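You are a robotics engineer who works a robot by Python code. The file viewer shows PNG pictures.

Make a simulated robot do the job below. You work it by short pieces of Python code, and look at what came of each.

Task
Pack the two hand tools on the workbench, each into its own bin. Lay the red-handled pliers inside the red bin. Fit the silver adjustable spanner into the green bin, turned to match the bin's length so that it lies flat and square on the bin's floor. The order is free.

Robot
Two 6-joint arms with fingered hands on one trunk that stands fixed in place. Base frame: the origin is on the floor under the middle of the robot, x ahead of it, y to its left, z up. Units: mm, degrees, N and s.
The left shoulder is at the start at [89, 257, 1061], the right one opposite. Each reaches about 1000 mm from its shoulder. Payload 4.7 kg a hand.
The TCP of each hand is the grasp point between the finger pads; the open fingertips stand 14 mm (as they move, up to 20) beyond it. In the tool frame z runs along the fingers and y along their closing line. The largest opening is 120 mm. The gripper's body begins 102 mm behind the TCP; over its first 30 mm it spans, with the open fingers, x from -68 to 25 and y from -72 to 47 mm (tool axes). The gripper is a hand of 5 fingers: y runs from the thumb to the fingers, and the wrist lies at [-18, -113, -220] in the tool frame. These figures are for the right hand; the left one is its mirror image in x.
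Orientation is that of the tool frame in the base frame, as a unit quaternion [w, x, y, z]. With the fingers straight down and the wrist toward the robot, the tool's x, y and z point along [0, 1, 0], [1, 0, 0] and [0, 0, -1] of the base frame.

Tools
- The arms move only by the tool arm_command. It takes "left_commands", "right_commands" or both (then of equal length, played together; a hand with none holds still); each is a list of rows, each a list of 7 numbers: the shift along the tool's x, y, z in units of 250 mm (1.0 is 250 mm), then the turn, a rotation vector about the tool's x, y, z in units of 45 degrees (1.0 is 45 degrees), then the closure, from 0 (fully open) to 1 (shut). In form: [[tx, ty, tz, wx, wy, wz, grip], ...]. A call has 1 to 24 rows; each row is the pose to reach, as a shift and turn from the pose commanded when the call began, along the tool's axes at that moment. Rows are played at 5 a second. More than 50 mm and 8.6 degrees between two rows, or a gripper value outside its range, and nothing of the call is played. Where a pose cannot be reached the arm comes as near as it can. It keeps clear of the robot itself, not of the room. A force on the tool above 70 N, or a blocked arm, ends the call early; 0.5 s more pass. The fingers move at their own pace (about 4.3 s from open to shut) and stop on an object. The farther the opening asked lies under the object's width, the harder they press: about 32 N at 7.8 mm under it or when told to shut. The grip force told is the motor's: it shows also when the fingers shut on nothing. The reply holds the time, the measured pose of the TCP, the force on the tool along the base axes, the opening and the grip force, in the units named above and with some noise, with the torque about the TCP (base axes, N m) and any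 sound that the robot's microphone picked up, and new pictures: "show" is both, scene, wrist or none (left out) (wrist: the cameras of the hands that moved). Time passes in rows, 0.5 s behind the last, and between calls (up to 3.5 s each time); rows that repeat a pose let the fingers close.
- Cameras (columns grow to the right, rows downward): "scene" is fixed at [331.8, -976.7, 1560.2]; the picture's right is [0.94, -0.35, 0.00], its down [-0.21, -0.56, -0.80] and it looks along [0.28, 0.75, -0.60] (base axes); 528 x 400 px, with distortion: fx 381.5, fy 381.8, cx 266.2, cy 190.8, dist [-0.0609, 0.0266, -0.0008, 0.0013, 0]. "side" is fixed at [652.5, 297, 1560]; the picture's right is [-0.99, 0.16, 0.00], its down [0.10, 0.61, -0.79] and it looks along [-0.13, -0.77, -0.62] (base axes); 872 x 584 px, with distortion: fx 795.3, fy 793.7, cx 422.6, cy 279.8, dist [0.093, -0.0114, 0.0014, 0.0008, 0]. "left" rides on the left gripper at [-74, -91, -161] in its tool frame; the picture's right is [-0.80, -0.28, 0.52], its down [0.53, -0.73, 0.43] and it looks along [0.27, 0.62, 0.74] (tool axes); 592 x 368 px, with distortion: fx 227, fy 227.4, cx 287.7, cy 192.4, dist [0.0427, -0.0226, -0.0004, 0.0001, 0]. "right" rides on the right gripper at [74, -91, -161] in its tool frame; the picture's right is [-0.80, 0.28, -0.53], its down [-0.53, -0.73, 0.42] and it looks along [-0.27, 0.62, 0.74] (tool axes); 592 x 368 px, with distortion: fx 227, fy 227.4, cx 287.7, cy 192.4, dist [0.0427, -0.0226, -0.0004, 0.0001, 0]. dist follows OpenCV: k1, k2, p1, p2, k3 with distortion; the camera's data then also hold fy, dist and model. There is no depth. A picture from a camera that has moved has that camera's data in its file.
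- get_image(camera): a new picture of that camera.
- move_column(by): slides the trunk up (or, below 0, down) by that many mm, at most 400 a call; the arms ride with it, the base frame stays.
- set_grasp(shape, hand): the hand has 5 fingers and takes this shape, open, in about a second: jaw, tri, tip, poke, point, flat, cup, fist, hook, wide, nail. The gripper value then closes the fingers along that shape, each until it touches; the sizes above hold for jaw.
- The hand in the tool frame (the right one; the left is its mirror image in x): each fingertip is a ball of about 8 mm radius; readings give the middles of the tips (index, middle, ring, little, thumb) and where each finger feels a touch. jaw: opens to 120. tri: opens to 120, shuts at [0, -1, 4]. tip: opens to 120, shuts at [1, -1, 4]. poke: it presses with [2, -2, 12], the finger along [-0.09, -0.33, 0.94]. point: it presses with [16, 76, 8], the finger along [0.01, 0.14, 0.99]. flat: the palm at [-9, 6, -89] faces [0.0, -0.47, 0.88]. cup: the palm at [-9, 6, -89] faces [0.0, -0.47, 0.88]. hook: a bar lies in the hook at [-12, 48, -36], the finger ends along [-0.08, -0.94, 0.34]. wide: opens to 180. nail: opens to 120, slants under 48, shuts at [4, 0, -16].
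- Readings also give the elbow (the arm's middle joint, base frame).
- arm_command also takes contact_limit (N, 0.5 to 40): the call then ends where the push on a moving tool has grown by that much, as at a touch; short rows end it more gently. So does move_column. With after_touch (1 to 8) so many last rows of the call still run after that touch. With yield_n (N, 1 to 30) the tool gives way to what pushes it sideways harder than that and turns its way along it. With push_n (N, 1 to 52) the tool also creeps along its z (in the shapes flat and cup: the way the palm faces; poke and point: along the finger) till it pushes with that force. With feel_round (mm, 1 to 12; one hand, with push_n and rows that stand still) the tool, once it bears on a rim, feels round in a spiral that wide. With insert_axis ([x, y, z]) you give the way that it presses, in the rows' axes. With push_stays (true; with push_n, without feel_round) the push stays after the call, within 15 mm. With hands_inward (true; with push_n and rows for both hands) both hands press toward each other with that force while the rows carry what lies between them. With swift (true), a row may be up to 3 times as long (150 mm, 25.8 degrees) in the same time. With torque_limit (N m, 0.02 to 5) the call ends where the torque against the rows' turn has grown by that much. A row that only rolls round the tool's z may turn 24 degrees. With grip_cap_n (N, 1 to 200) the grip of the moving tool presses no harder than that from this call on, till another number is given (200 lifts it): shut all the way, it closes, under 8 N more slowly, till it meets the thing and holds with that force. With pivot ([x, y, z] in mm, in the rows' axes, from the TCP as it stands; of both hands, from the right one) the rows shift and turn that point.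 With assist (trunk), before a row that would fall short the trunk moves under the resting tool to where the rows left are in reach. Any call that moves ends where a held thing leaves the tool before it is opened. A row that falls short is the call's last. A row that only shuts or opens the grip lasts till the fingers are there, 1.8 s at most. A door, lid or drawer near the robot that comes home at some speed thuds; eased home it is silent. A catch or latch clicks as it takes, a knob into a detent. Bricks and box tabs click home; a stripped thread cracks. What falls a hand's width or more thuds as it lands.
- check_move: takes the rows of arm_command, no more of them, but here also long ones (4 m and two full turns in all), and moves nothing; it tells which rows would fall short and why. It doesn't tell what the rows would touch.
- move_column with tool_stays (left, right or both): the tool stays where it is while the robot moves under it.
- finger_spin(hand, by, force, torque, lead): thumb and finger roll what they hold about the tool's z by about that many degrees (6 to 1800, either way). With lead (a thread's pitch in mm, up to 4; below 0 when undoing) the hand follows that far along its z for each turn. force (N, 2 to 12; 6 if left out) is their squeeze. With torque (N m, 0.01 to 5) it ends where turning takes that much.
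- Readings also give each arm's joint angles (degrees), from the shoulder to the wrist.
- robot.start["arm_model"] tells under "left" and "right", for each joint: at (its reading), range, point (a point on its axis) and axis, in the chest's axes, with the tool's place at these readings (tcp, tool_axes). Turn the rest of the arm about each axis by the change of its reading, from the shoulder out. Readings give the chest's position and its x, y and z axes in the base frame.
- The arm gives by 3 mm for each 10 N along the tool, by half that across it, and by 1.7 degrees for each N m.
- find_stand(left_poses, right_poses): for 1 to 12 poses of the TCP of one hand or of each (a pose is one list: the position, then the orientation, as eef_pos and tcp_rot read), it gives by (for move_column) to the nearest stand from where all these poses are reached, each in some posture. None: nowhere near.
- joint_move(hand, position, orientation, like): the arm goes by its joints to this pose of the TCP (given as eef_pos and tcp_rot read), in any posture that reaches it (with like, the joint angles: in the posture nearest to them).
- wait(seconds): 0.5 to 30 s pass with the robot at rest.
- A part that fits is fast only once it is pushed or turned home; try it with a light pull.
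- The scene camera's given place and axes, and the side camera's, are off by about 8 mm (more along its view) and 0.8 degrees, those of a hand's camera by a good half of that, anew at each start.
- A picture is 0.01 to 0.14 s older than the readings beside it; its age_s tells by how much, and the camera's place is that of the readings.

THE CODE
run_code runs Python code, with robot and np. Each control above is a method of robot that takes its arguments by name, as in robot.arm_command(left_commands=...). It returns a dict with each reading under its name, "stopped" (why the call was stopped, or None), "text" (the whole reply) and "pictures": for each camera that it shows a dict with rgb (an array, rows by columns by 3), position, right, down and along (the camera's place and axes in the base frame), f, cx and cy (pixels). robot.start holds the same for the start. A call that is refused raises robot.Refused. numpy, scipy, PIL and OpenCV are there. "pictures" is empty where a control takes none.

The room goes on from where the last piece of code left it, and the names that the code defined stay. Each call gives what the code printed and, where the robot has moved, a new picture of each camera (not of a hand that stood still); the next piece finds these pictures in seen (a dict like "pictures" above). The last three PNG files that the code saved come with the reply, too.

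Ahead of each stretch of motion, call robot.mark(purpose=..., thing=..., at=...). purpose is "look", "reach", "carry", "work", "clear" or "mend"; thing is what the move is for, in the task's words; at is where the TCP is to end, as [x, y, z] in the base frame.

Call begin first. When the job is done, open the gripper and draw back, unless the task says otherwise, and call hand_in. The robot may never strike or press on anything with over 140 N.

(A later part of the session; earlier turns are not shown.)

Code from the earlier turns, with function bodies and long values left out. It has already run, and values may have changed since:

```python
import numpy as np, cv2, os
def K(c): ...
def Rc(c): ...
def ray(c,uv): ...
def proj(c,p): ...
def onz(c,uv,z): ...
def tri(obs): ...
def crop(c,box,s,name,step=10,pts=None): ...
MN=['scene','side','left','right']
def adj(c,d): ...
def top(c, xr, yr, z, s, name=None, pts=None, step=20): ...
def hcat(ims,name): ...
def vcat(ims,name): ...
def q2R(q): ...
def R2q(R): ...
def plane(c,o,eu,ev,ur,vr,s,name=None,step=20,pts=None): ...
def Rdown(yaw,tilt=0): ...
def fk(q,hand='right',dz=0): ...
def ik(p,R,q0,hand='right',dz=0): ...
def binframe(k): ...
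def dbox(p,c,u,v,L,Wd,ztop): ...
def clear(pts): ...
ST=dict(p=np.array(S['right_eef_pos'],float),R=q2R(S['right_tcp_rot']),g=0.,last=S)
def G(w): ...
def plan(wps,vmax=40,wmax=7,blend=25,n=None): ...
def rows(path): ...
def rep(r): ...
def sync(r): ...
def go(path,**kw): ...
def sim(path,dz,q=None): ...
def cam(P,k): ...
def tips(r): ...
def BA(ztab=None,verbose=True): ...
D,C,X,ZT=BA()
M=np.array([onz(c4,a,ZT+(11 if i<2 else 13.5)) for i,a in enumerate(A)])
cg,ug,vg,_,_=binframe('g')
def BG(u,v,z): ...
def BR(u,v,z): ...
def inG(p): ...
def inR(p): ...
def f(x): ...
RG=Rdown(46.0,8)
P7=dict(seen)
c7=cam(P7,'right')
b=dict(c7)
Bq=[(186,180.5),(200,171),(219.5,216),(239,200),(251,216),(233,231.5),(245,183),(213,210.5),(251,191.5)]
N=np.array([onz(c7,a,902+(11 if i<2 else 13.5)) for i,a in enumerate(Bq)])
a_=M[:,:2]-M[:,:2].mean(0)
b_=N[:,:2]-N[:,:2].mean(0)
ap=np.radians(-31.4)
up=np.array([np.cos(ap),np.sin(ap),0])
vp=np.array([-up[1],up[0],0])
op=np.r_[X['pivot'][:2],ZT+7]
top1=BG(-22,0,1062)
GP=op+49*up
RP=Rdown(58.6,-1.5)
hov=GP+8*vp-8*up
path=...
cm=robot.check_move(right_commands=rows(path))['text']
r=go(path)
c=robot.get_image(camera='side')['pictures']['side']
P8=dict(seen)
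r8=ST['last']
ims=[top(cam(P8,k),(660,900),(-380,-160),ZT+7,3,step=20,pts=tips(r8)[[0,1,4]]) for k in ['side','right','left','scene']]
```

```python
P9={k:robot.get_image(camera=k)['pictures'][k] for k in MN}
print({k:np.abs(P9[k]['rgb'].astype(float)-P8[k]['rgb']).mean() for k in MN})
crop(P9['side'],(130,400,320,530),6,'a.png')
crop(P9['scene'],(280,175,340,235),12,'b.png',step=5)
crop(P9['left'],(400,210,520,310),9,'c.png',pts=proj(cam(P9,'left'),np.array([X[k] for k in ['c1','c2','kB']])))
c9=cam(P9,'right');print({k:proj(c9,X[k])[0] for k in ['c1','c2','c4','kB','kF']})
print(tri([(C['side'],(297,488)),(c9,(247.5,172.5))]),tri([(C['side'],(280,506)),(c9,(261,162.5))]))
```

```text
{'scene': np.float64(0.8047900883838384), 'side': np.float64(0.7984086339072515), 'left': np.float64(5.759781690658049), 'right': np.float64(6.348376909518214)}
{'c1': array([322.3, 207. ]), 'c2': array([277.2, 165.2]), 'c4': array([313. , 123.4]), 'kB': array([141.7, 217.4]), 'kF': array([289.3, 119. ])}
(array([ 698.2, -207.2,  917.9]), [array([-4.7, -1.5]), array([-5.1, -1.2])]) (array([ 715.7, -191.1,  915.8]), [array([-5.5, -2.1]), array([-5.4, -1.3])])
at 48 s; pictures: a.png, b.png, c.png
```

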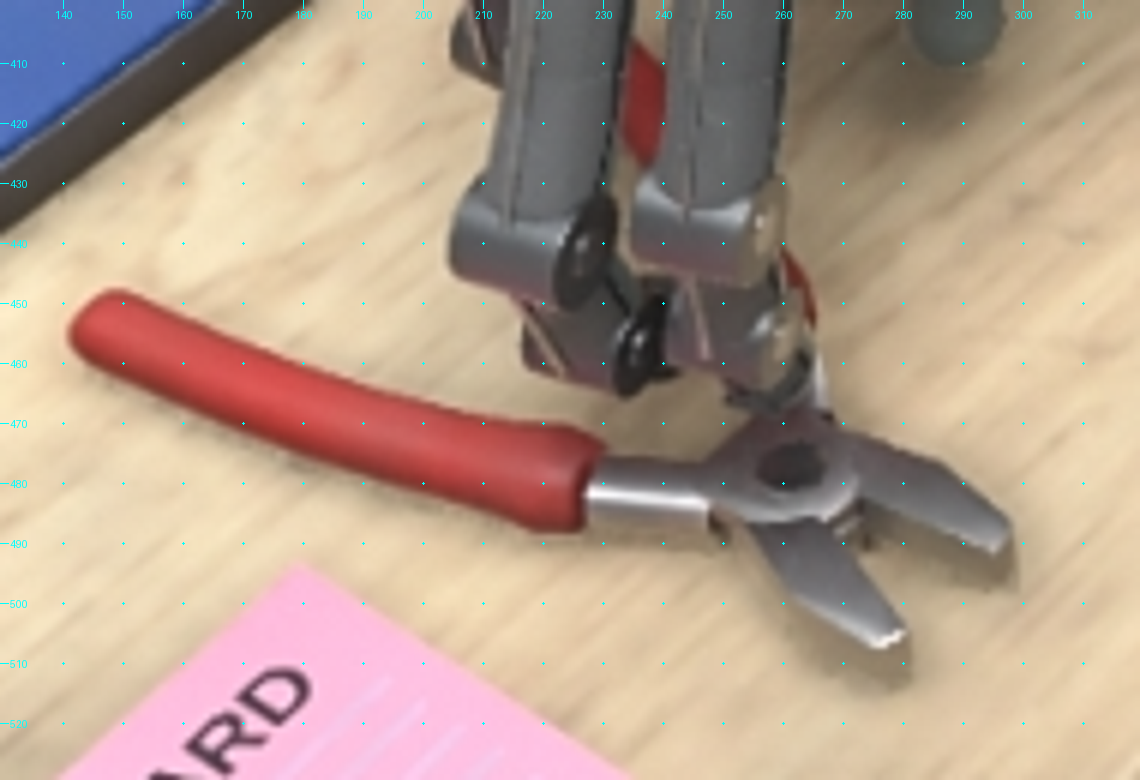

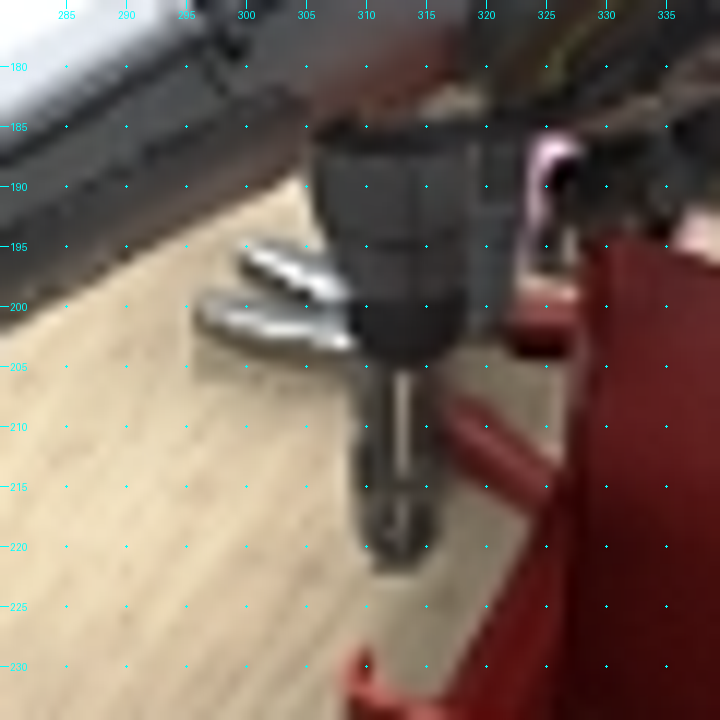

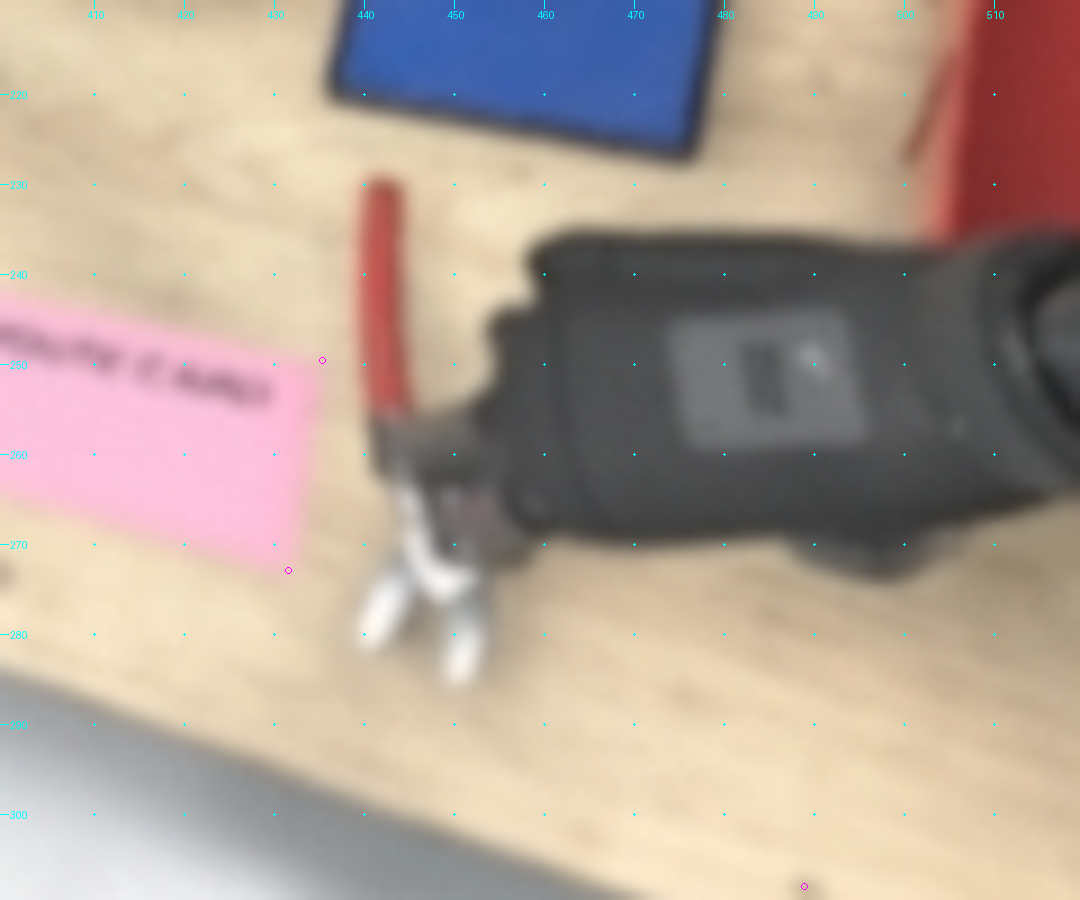

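```python
print({k:P9[k]['age_s'] for k in MN})
r=robot.wait(seconds=1.0);rep(r);ST['last']=r
P9={k:robot.get_image(camera=k)['pictures'][k] for k in MN}
ims=[top(cam(P9,k),(660,920),(-380,-140),ZT+7,2.8,step=20,pts=tips(r)[[0,1,4]]) for k in ['side','right','left','scene']]
hcat(ims[:2],'a.png');hcat(ims[2:],'b.png')
```

```text
{'scene': 0.081, 'side': 0.091, 'left': 0.014, 'right': 0.031}
t: 48.7
right_eef_pos: [720.7, -279.1, 934.7]
right_tcp_rot: [0.007, 0.27, 0.963, 0.013]
right_force: [0.2, -0.4, -0.8]
right_mean force: [-0.25, 0.02, 0.19]
right_torque: [0.02, 0.01, 0.02]
right_grip_width: 61.8
right_grasp_force: 0.2
right_shape: tri
right_fingertips: [[10.3, 38.9, 4.4], [-10.4, 39.3, 5.6], [-29.6, -8.5, -66.8], [-42.9, -9.7, -73.3], [0.1, -41.1, 3.4]]
right_joint angles: [34.3, 22.4, 0.0, 75.5, 53.0, -84.5, -50.2]
right_elbow: [350.3, -401.4, 1076.6]
trunk travel left (down, up): [-856.0, 84.0]
chest position: [6.9, -2.6, 1378.8]
chest axes: [[1.0, 0.0, -0.005], [0.0, 1.0, 0.0017], [0.005, -0.0017, 1.0]]
yaw 58.7 zaxis [0.02, 0.021, -1.0] stopped None
at 49 s; pictures: scene, side, a.png, b.png
```

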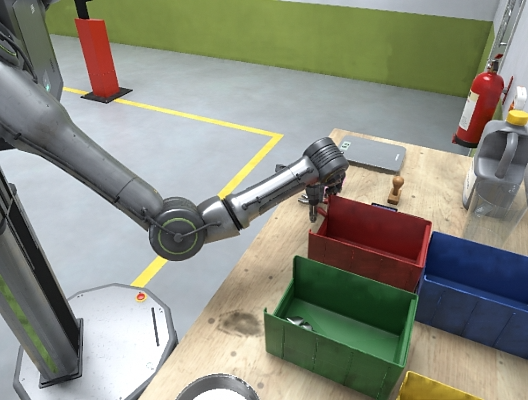

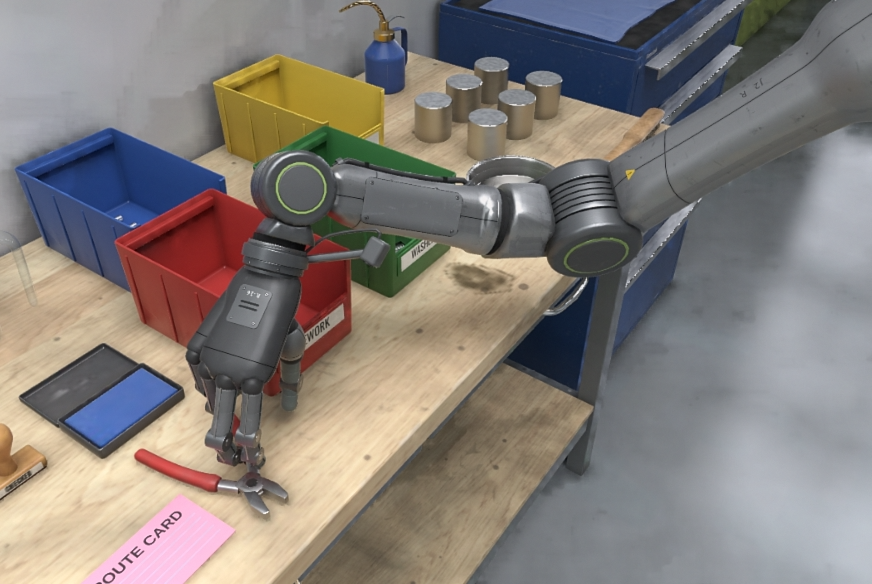

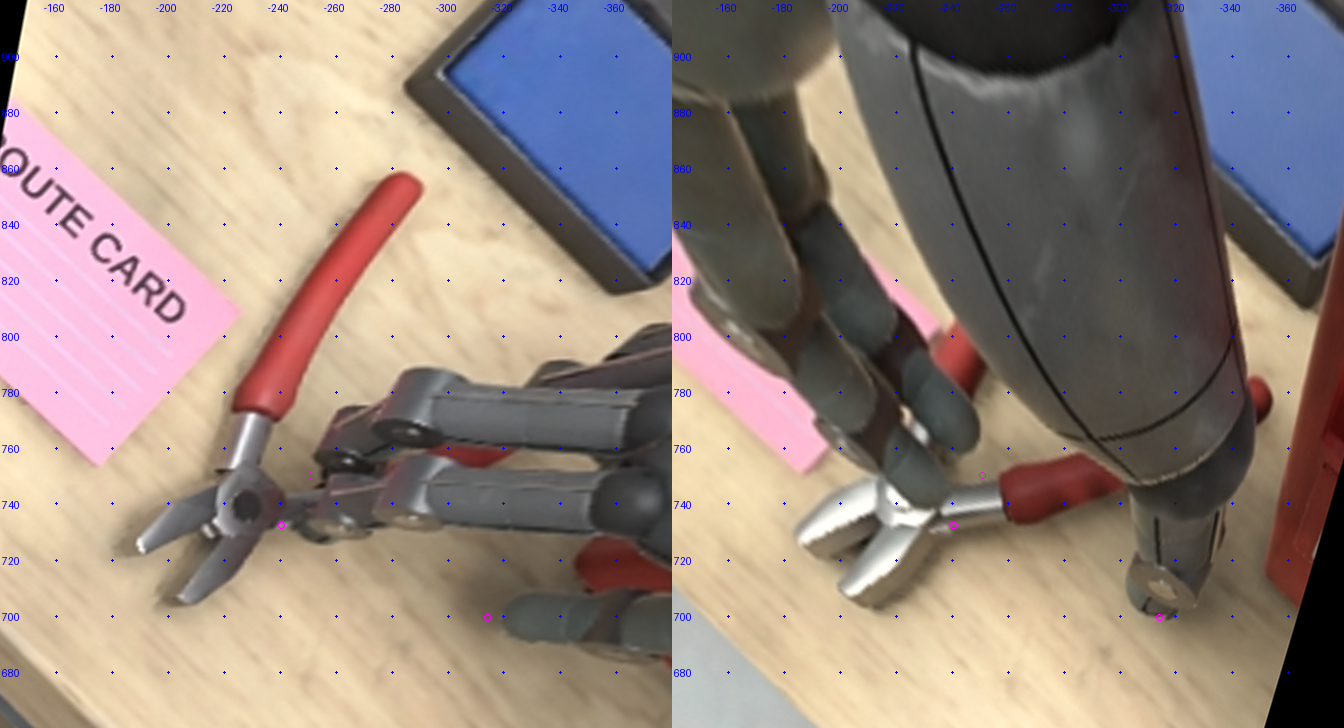

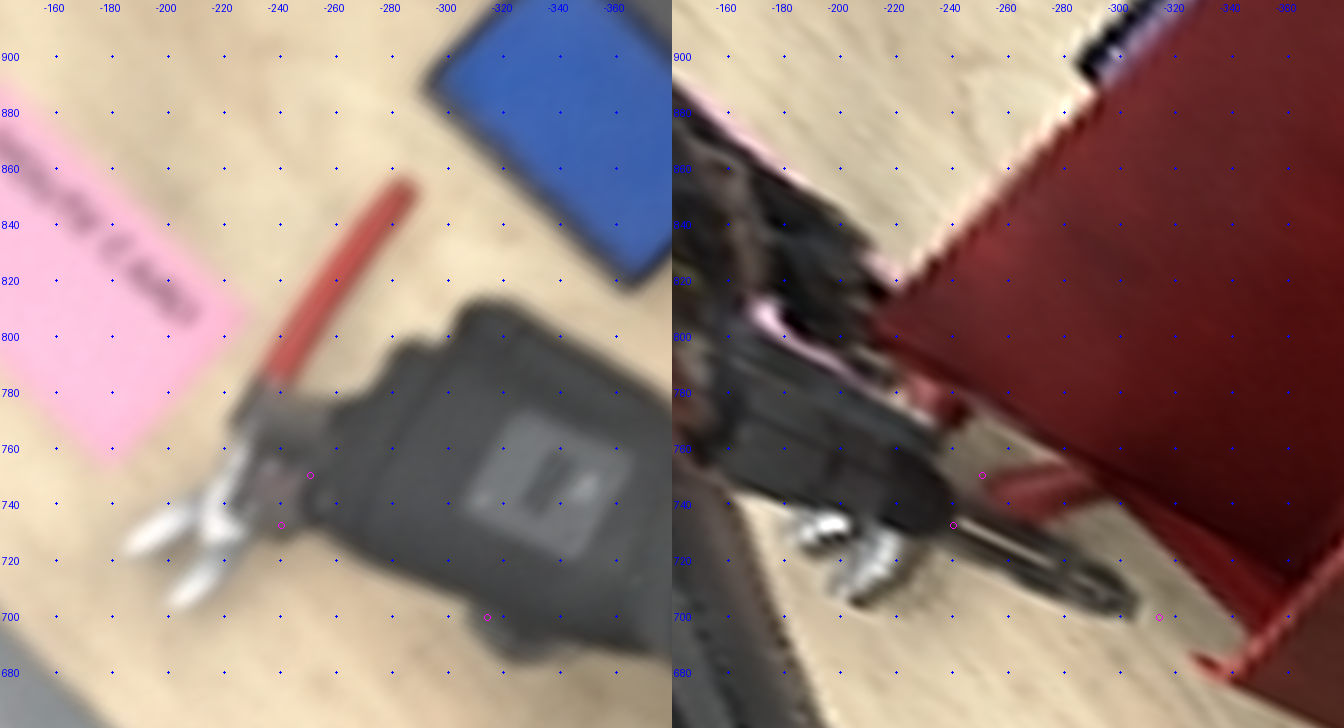

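```python
sync(ST['last'])
ap=np.radians(-50.4);up=np.array([np.cos(ap),np.sin(ap),0]);vp=np.array([-up[1],up[0],0]);op=np.array([739,-224.5,ZT+7])
GP=op+44*up+0.8*vp;GP[2]=914;RP=Rdown(39.6,-1.2)
robot.mark(purpose='reach',thing='red-handled pliers',at=GP.tolist())
path=plan([((ST['p']+GP)/2*[1,1,0]+[0,0,944],Rdown(49,-1.2),G(84)),(GP+[0,0,26],RP,G(94)),(GP+[0,0,4.5],RP,G(94))],n=10,blend=6)
r=go(path);print(GP,tips(r))
P10={k:robot.get_image(camera=k)['pictures'][k] for k in ['side','right']}
hcat([top(cam(P10,k),(660,920),(-380,-140),ZT+7,2.8,step=20,pts=tips(r)[[0,1,4]]) for k in ['side','right']],'a.png')
```

```text
t: 51.2
right_eef_pos: [766.1, -257.1, 917.7]
right_tcp_rot: [0.004, 0.425, 0.905, 0.011]
right_force: [0.3, 0.5, -0.5]
right_torque: [-0.01, 0.01, 0.01]
right_grip_width: 95.3
right_grasp_force: 0.0
right_shape: tri
right_fingertips: [[9.9, 55.3, 5.3], [-10.8, 55.1, 5.6], [-29.6, -8.5, -66.8], [-42.9, -9.7, -73.3], [0.4, -56.7, 3.8]]
right_joint angles: [36.2, 17.6, 0.0, 71.8, 39.6, -74.8, -34.0]
right_elbow: [361.9, -365.7, 1074.2]
right joints allow a turn about the tool's z of: [150.0, -50.0]
trunk travel left (down, up): [-856.0, 84.0]
chest position: [7.0, -2.3, 1378.8]
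chest axes: [[1.0, 0.0, -0.0051], [0.0, 1.0, 0.0015], [0.0051, -0.0015, 1.0]]
yaw 39.7 zaxis [0.017, 0.017, -1.0] stopped None
[ 767.7 -257.9  914. ] [[ 802.4 -214.1  913.7]
 [ 815.5 -230.1  913.4]
 [ 777.4 -286.4  984.2]
 [ 784.8 -297.5  990.7]
 [ 722.3 -292.9  912.6]]
at 51 s; pictures: scene, right, side, a.png
```

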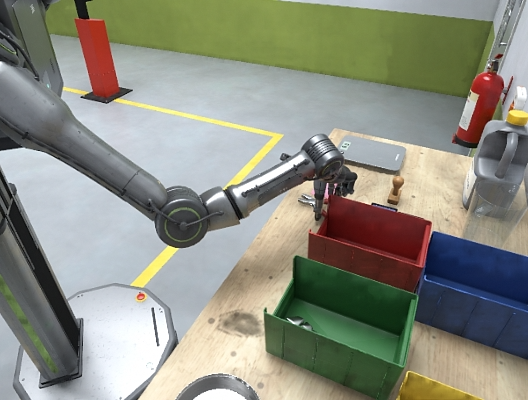

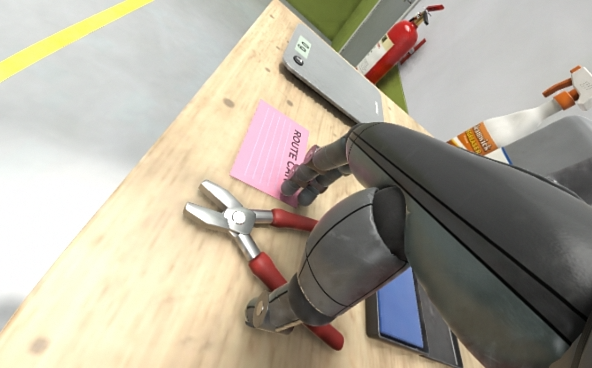

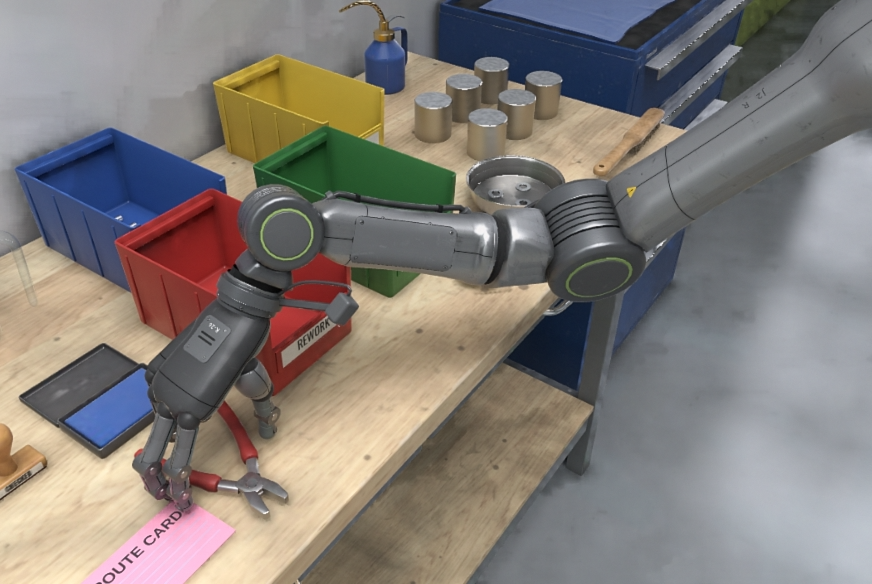

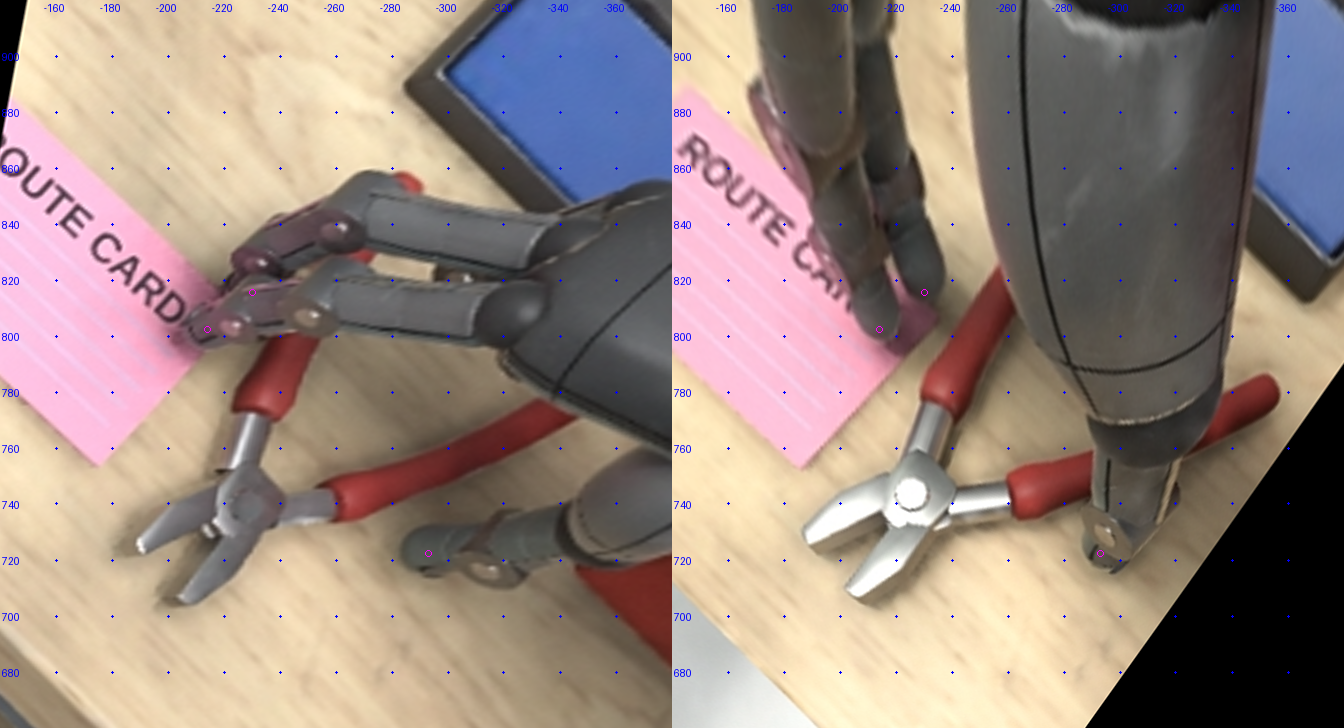

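```python
sync(ST['last']);p0=ST['p'].copy();R0=ST['R']
d=GP-p0;d[2]=0
path=[(p0+d*a+[0,0,-z],R0,G(w)) for a,z,w in [(.3,0,90),(.6,.5,85),(1,1,80),(1,1.5,75),(1,2.2,70),(1,3,65),(1,3.2,60),(1,3.2,56)]]
r=go(path,grip_cap_n=10);print(tips(r))
P10={k:robot.get_image(camera=k)['pictures'][k] for k in ['side','right']}
hcat([top(cam(P10,k),(660,920),(-380,-140),ZT+7,2.8,step=20,pts=tips(r)[[0,1,4]]) for k in ['side','right']],'a.png')
```

```text
t: 55.4
right_eef_pos: [768.7, -258.6, 914.7]
right_tcp_rot: [0.004, 0.425, 0.905, 0.011]
right_force: [1.2, 0.3, 0.6]
right_torque: [-0.01, -0.02, 0.01]
right_grip_width: 53.0
right_grasp_force: 0.0
right_shape: tri
right_fingertips: [[10.1, 34.2, 4.1], [-9.6, 35.0, 4.2], [-30.3, -8.7, -72.7], [-43.5, -7.6, -79.0], [-0.3, -33.5, 3.6]]
right_joint angles: [36.4, 17.6, 0.0, 70.8, 39.7, -74.3, -34.5]
right_elbow: [359.3, -366.6, 1071.2]
right joints allow a turn about the tool's z of: [150.0, -50.0]
trunk travel left (down, up): [-856.0, 84.0]
chest position: [6.9, -2.3, 1378.8]
chest axes: [[1.0, 0.0, -0.005], [0.0, 1.0, 0.0015], [0.005, -0.0015, 1.0]]
yaw 39.7 zaxis [0.017, 0.017, -1.0] stopped None
[[ 788.6 -228.9  911.4]
 [ 801.8 -243.6  911.3]
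 [ 780.2 -288.7  987.1]
 [ 789.3 -298.2  993.4]
 [ 743.2 -280.2  910.3]]
at 55 s; pictures: scene, right, side, a.png
```

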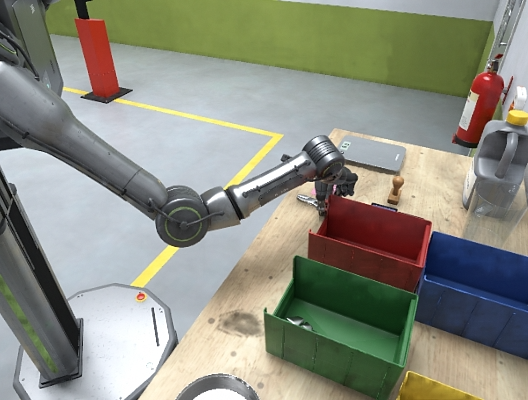

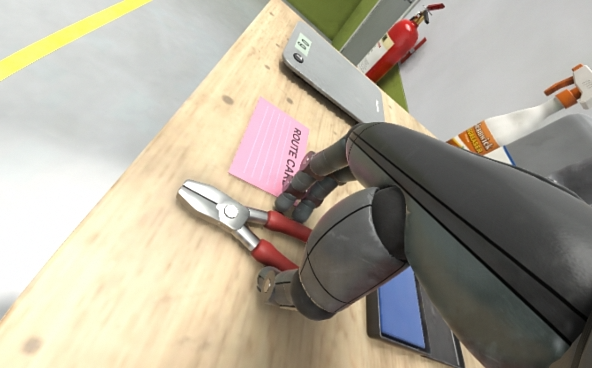

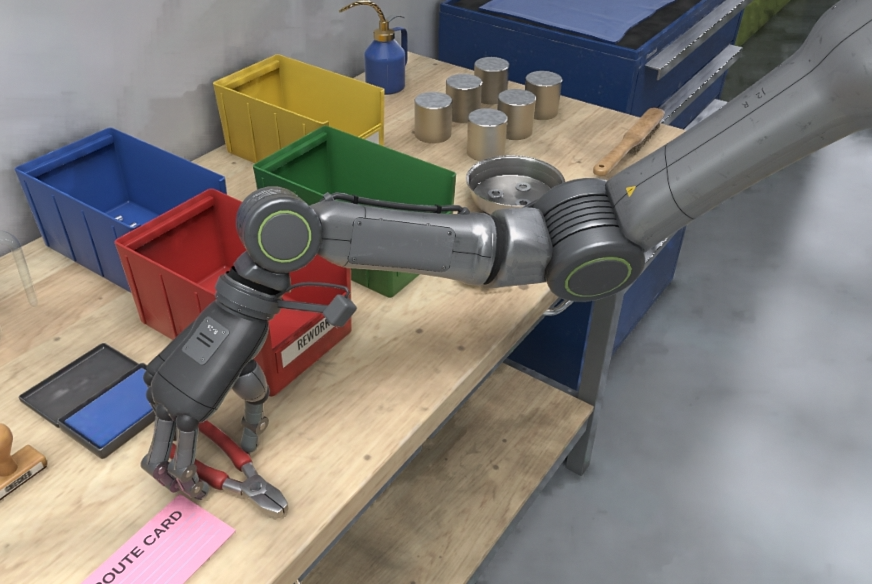

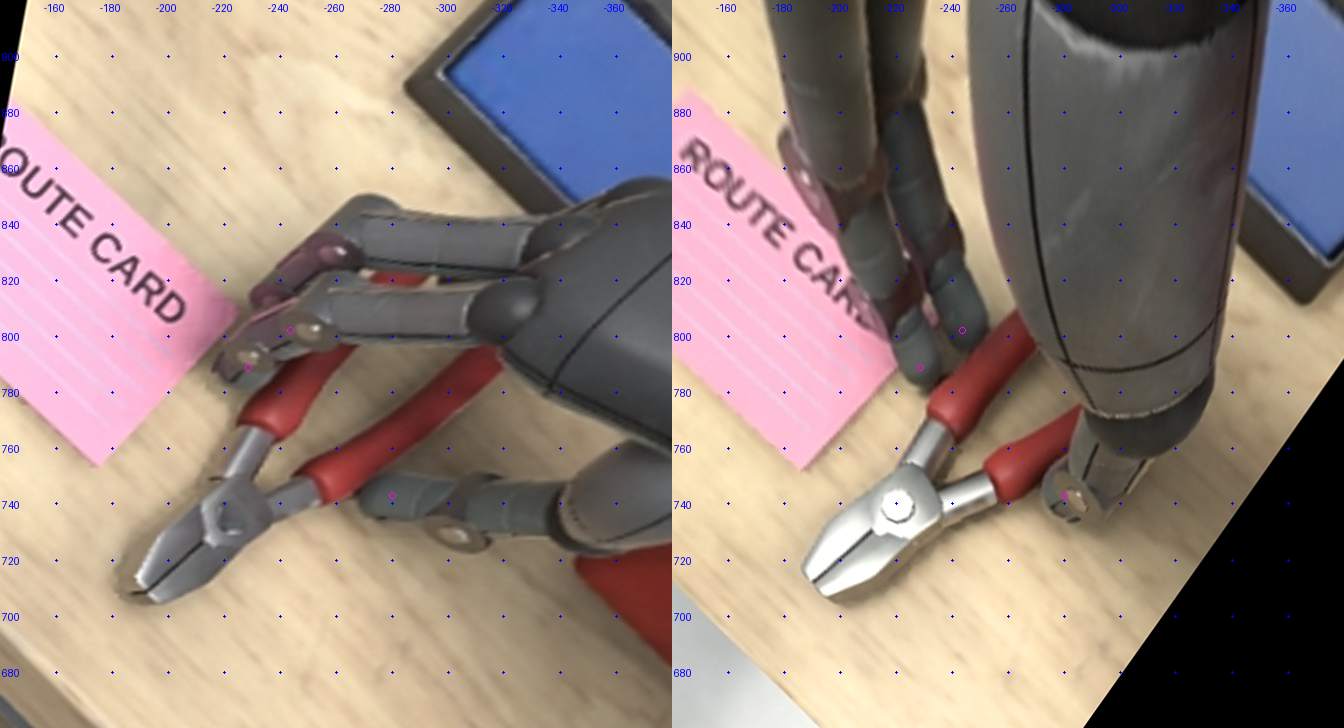

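```python
sync(ST['last']);p0=ST['p']-2*up;R0=Rdown(40,-0.7)
r=go([(p0,R0,G(56))]*4+[(p0,R0,1.0)]*3,grip_cap_n=10,push_n=3);print(tips(r))
c=robot.get_image(camera='right')['pictures']['right'];crop(c,(160,150,380,330),5,'a.png')
```

```text
t: 58.3
right_eef_pos: [767.0, -256.9, 914.7]
right_tcp_rot: [0.003, 0.424, 0.906, 0.006]
right_force: [-0.3, 0.0, 4.0]
right_mean force: [-0.36, -0.88, 3.22]
right_torque: [-0.08, 0.1, -0.03]
right_grip_width: 43.2
right_grasp_force: 10.2
right_shape: tri
right_fingertips: [[10.8, 28.8, 5.5], [-10.7, 31.0, 4.3], [-28.7, -8.7, -75.4], [-43.4, -8.1, -83.1], [-0.2, -30.9, 3.2]]
right_touch: [[9.2, 23.1, 5.5], [-10.6, 24.6, 6.3], -, -, [0.7, -27.3, 7.8]]
right_joint angles: [36.5, 17.3, 0.0, 70.9, 39.0, -74.9, -34.3]
right_elbow: [362.9, -362.5, 1074.1]
right joints allow a turn about the tool's z of: [150.0, -50.0]
trunk travel left (down, up): [-856.0, 84.0]
chest position: [5.4, -3.1, 1379.5]
chest axes: [[1.0, 0.0, -0.0045], [0.0, 1.0, 0.0015], [0.0045, -0.0015, 1.0]]
yaw 39.8 zaxis [0.011, 0.008, -1.0] stopped None
[[ 782.2 -230.1  909.6]
 [ 797.7 -245.2  910.8]
 [ 777.9 -285.1  990. ]
 [ 787.7 -296.1  997.7]
 [ 743.4 -276.8  911.1]]
at 58 s; pictures: scene, right, side, a.png
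```

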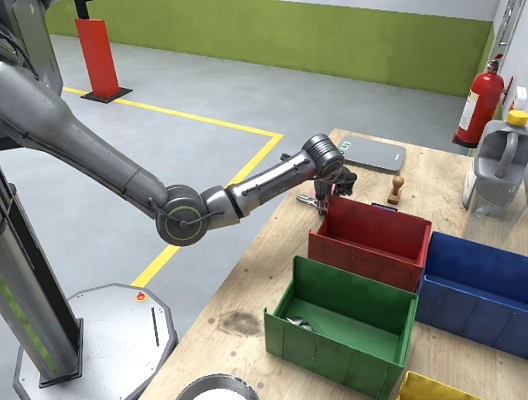

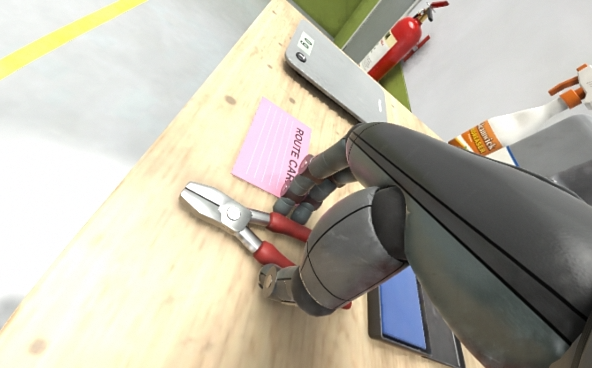

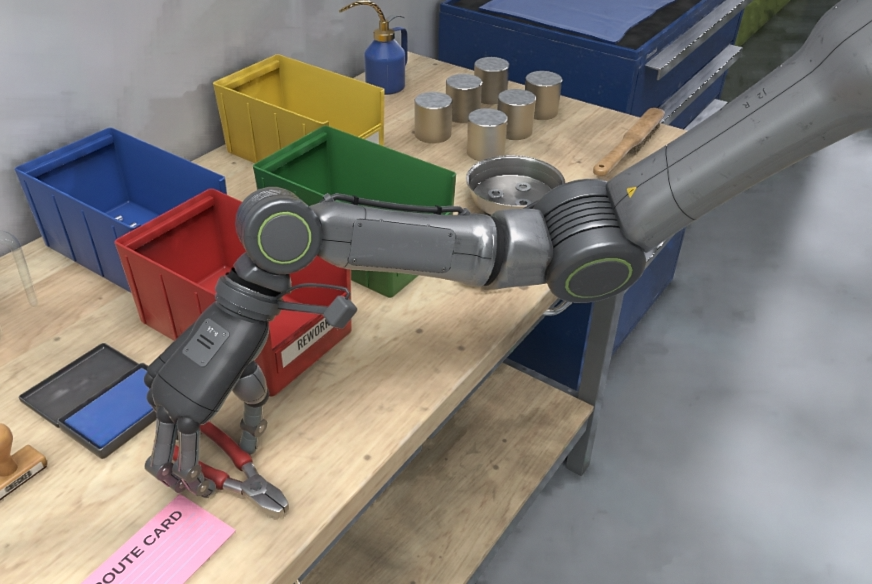

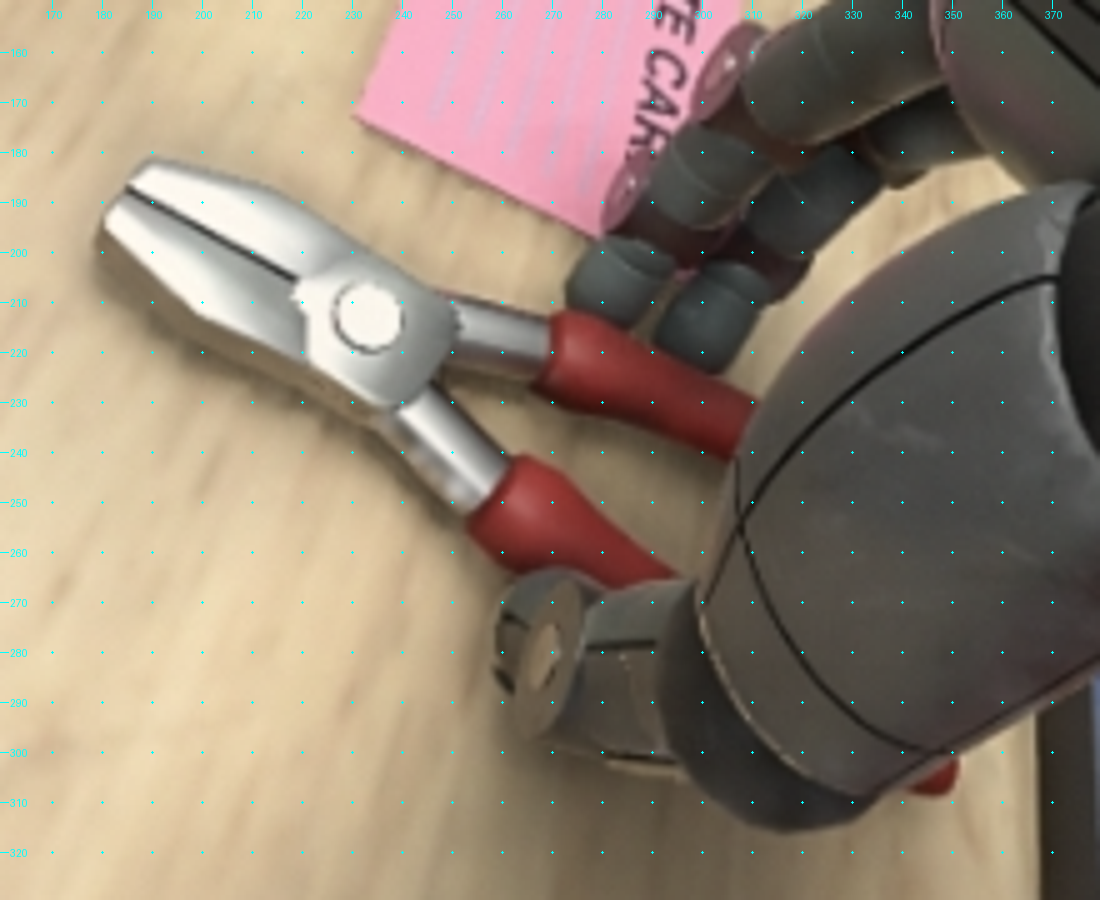

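```python
robot.mark(purpose='carry',thing='red-handled pliers',at=BR(0,-1,917).tolist())
sync(ST['last']);p0=ST['p'].copy()
path=[(p0+[0,0,z],ST['R'],1.0) for z in (3,8,15,23,30)]
r=go(path)
c=robot.get_image(camera='right')['pictures']['right'];crop(c,(160,150,380,330),5,'a.png')
c=robot.get_image(camera='side')['pictures']['side'];crop(c,(120,380,320,530),5,'b.png')
```

```text
t: 59.9
right_eef_pos: [767.1, -255.5, 942.6]
right_tcp_rot: [0.003, 0.425, 0.905, 0.007]
right_force: [0.2, 0.4, -2.7]
right_torque: [-0.02, 0.05, -0.02]
right_grip_width: 43.1
right_grasp_force: 9.7
right_shape: tri
right_fingertips: [[10.8, 28.8, 5.5], [-10.7, 31.0, 4.3], [-30.0, -5.7, -78.0], [-44.0, -6.6, -84.6], [-0.2, -30.9, 3.2]]
right_touch: [[10.3, 22.5, 5.6], [-10.9, 25.3, 5.7], -, -, [-1.0, -24.1, 5.2]]
right_joint angles: [37.2, 18.1, 0.0, 74.4, 39.2, -78.3, -31.7]
right_elbow: [368.7, -365.9, 1080.0]
right joints allow a turn about the tool's z of: [150.0, -60.0]
trunk travel left (down, up): [-856.0, 84.0]
chest position: [8.1, -1.7, 1378.4]
chest axes: [[1.0, 0.0, -0.0053], [0.0, 1.0, 0.0016], [0.0053, -0.0016, 1.0]]
yaw 39.7 zaxis [0.011, 0.01, -1.0] stopped None
at 60 s; pictures: scene, right, side, a.png, b.png
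```

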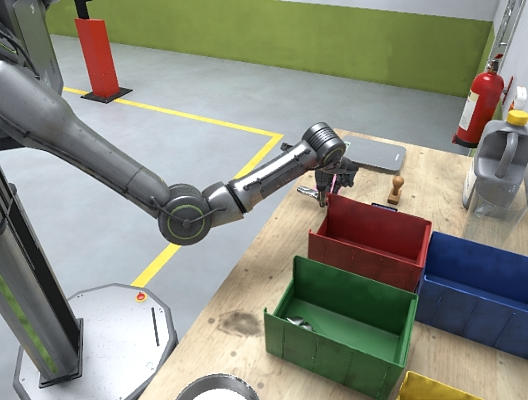

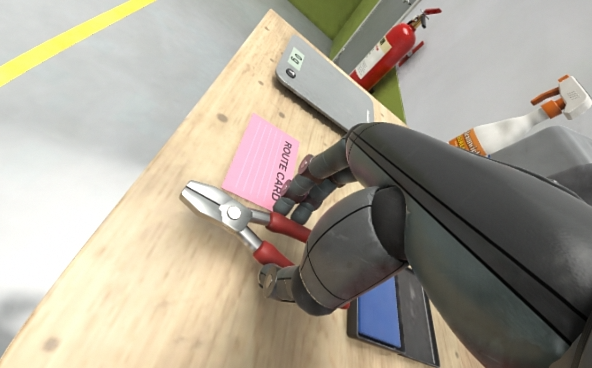

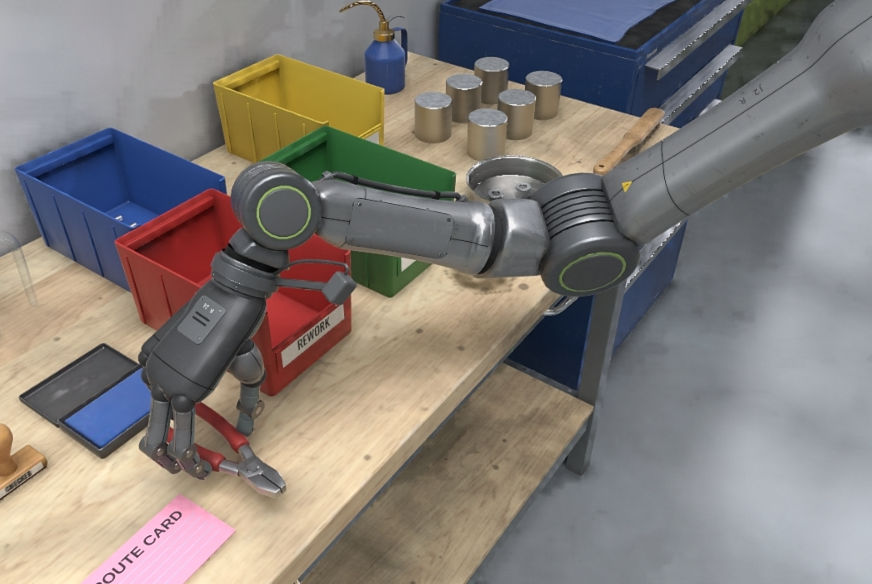

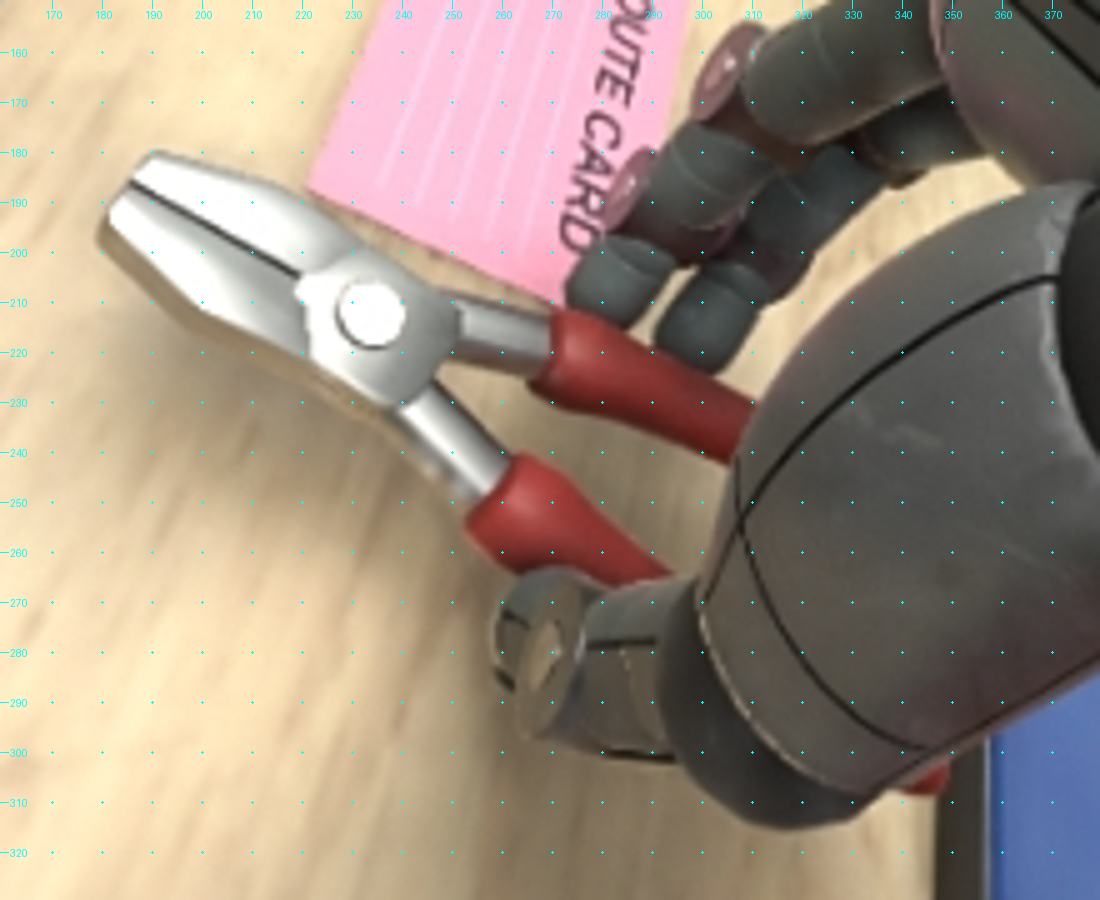

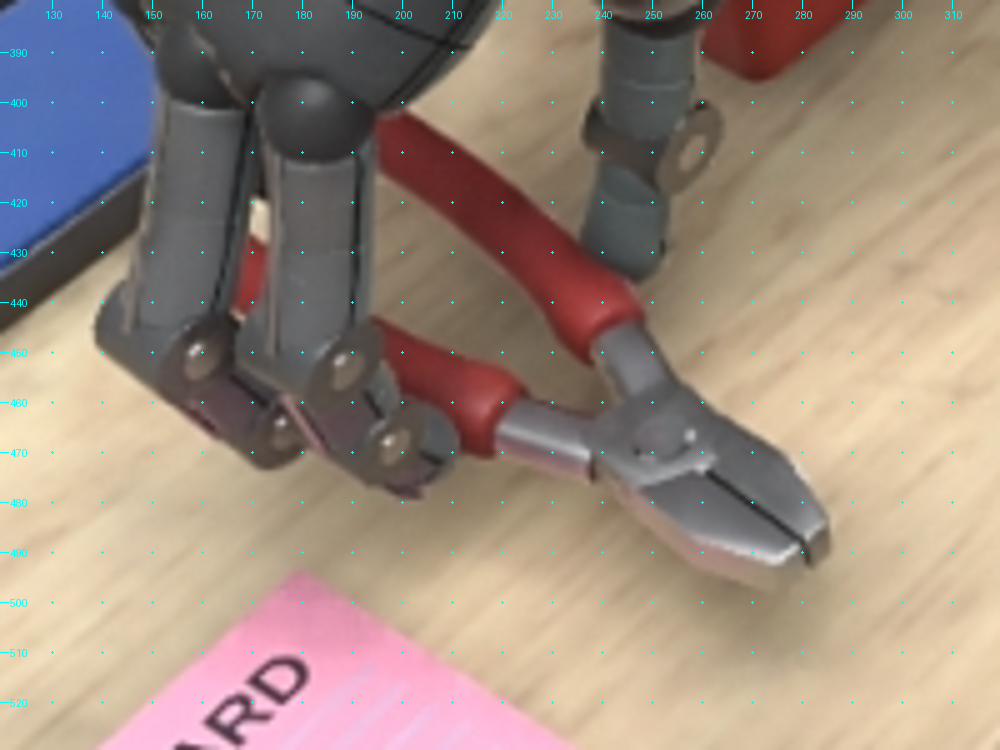

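```python
sync(ST['last'])
def intool(c,uv,x):
    o,d=ray(c,uv);o=ST['R'].T@(o-ST['p']);d=ST['R'].T@d;return o+d*(x-o[0])/d[0]
print('mid PIP',intool(C['side'],(160,451.5),-1),'idx PIP',intool(C['side'],(188,453),20))
RR=Rdown(45.2,-0.5)
robot.mark(purpose='carry',thing='red-handled pliers',at=BR(0,-1,917).tolist())
path=plan([(ST['p']*[1,1,0]+[0,0,1068],Rdown(41,-0.6),1),(BR(-4,-1,1068),RR,1),(BR(-2,-1,1040),RR,1)],n=18,blend=18)
for p,R,g in path: print(inR(p))
cm=robot.check_move(right_commands=rows(path))['text'];assert 'every row' in cm
r=go(path);print(inR(r['right_eef_pos']))
c=cam(robot.get_image(camera='right')['pictures'],'right')
rim=[BR(u,v,1023.5) for u in np.linspace(-115,115,9) for v in (-73.5,73.5)]
crop(c,(0,80,440,368),3,'a.png',step=20,pts=proj(c,np.array(rim)))
```

```text
mid PIP [ -1.   59.7 -35.8] idx PIP [ 20.   44.1 -36.2]
[-145.3  170.7  948.8]
[-145.3  170.7  962.4]
[-145.3  170.7  982.2]
[-145.3  170.7 1006.9]
[-145.3  170.6 1031.5]
[-143.6  168.6 1053.6]
[-135.5  158.8 1065.6]
[-121.3  141.5 1067.9]
[-105.6  122.4 1068. ]
[ -89.9  103.3 1068. ]
[ -74.2   84.2 1068. ]
[ -58.5   65.2 1068. ]
[ -42.7   46.1 1068. ]
[ -27.1   27.1 1067.9]
[ -12.9   10.  1065.2]
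[  -5.5    1.9 1056. ]
[  -2.9   -0.4 1045.4]
[  -2.   -1. 1040.]
t: 64.1
right_eef_pos: [749.9, -477.7, 1042.3]
right_tcp_rot: [0.0, 0.38, 0.925, 0.002]
right_force: [-0.9, -0.3, -2.1]
right_torque: [0.0, -0.01, -0.01]
right_grip_width: 41.7
right_grasp_force: 9.9
right_shape: tri
right_fingertips: [[11.1, 29.1, 4.5], [-10.7, 31.1, 4.9], [-30.0, -5.7, -78.0], [-44.0, -6.6, -84.6], [-1.2, -30.6, 3.0]]
right_touch: [[10.2, 23.3, 6.3], [-12.5, 24.5, 5.9], -, -, [-0.8, -24.6, 5.6]]
right_joint angles: [41.1, 42.5, 0.0, 64.4, 65.6, -84.5, -47.1]
right_elbow: [362.3, -517.2, 1178.2]
right joints allow a turn about the tool's z of: [140.0, -40.0]
trunk travel left (down, up): [-856.0, 84.0]
chest position: [7.5, -3.9, 1378.4]
chest axes: [[1.0, 0.0, -0.0053], [0.0, 1.0, 0.0026], [0.0053, -0.0026, 1.0]]
yaw 45.3 zaxis [0.002, 0.004, -1.0] stopped None
[  -0.9    1.  1042.3]
at 64 s; pictures: scene, right, side, a.png
```

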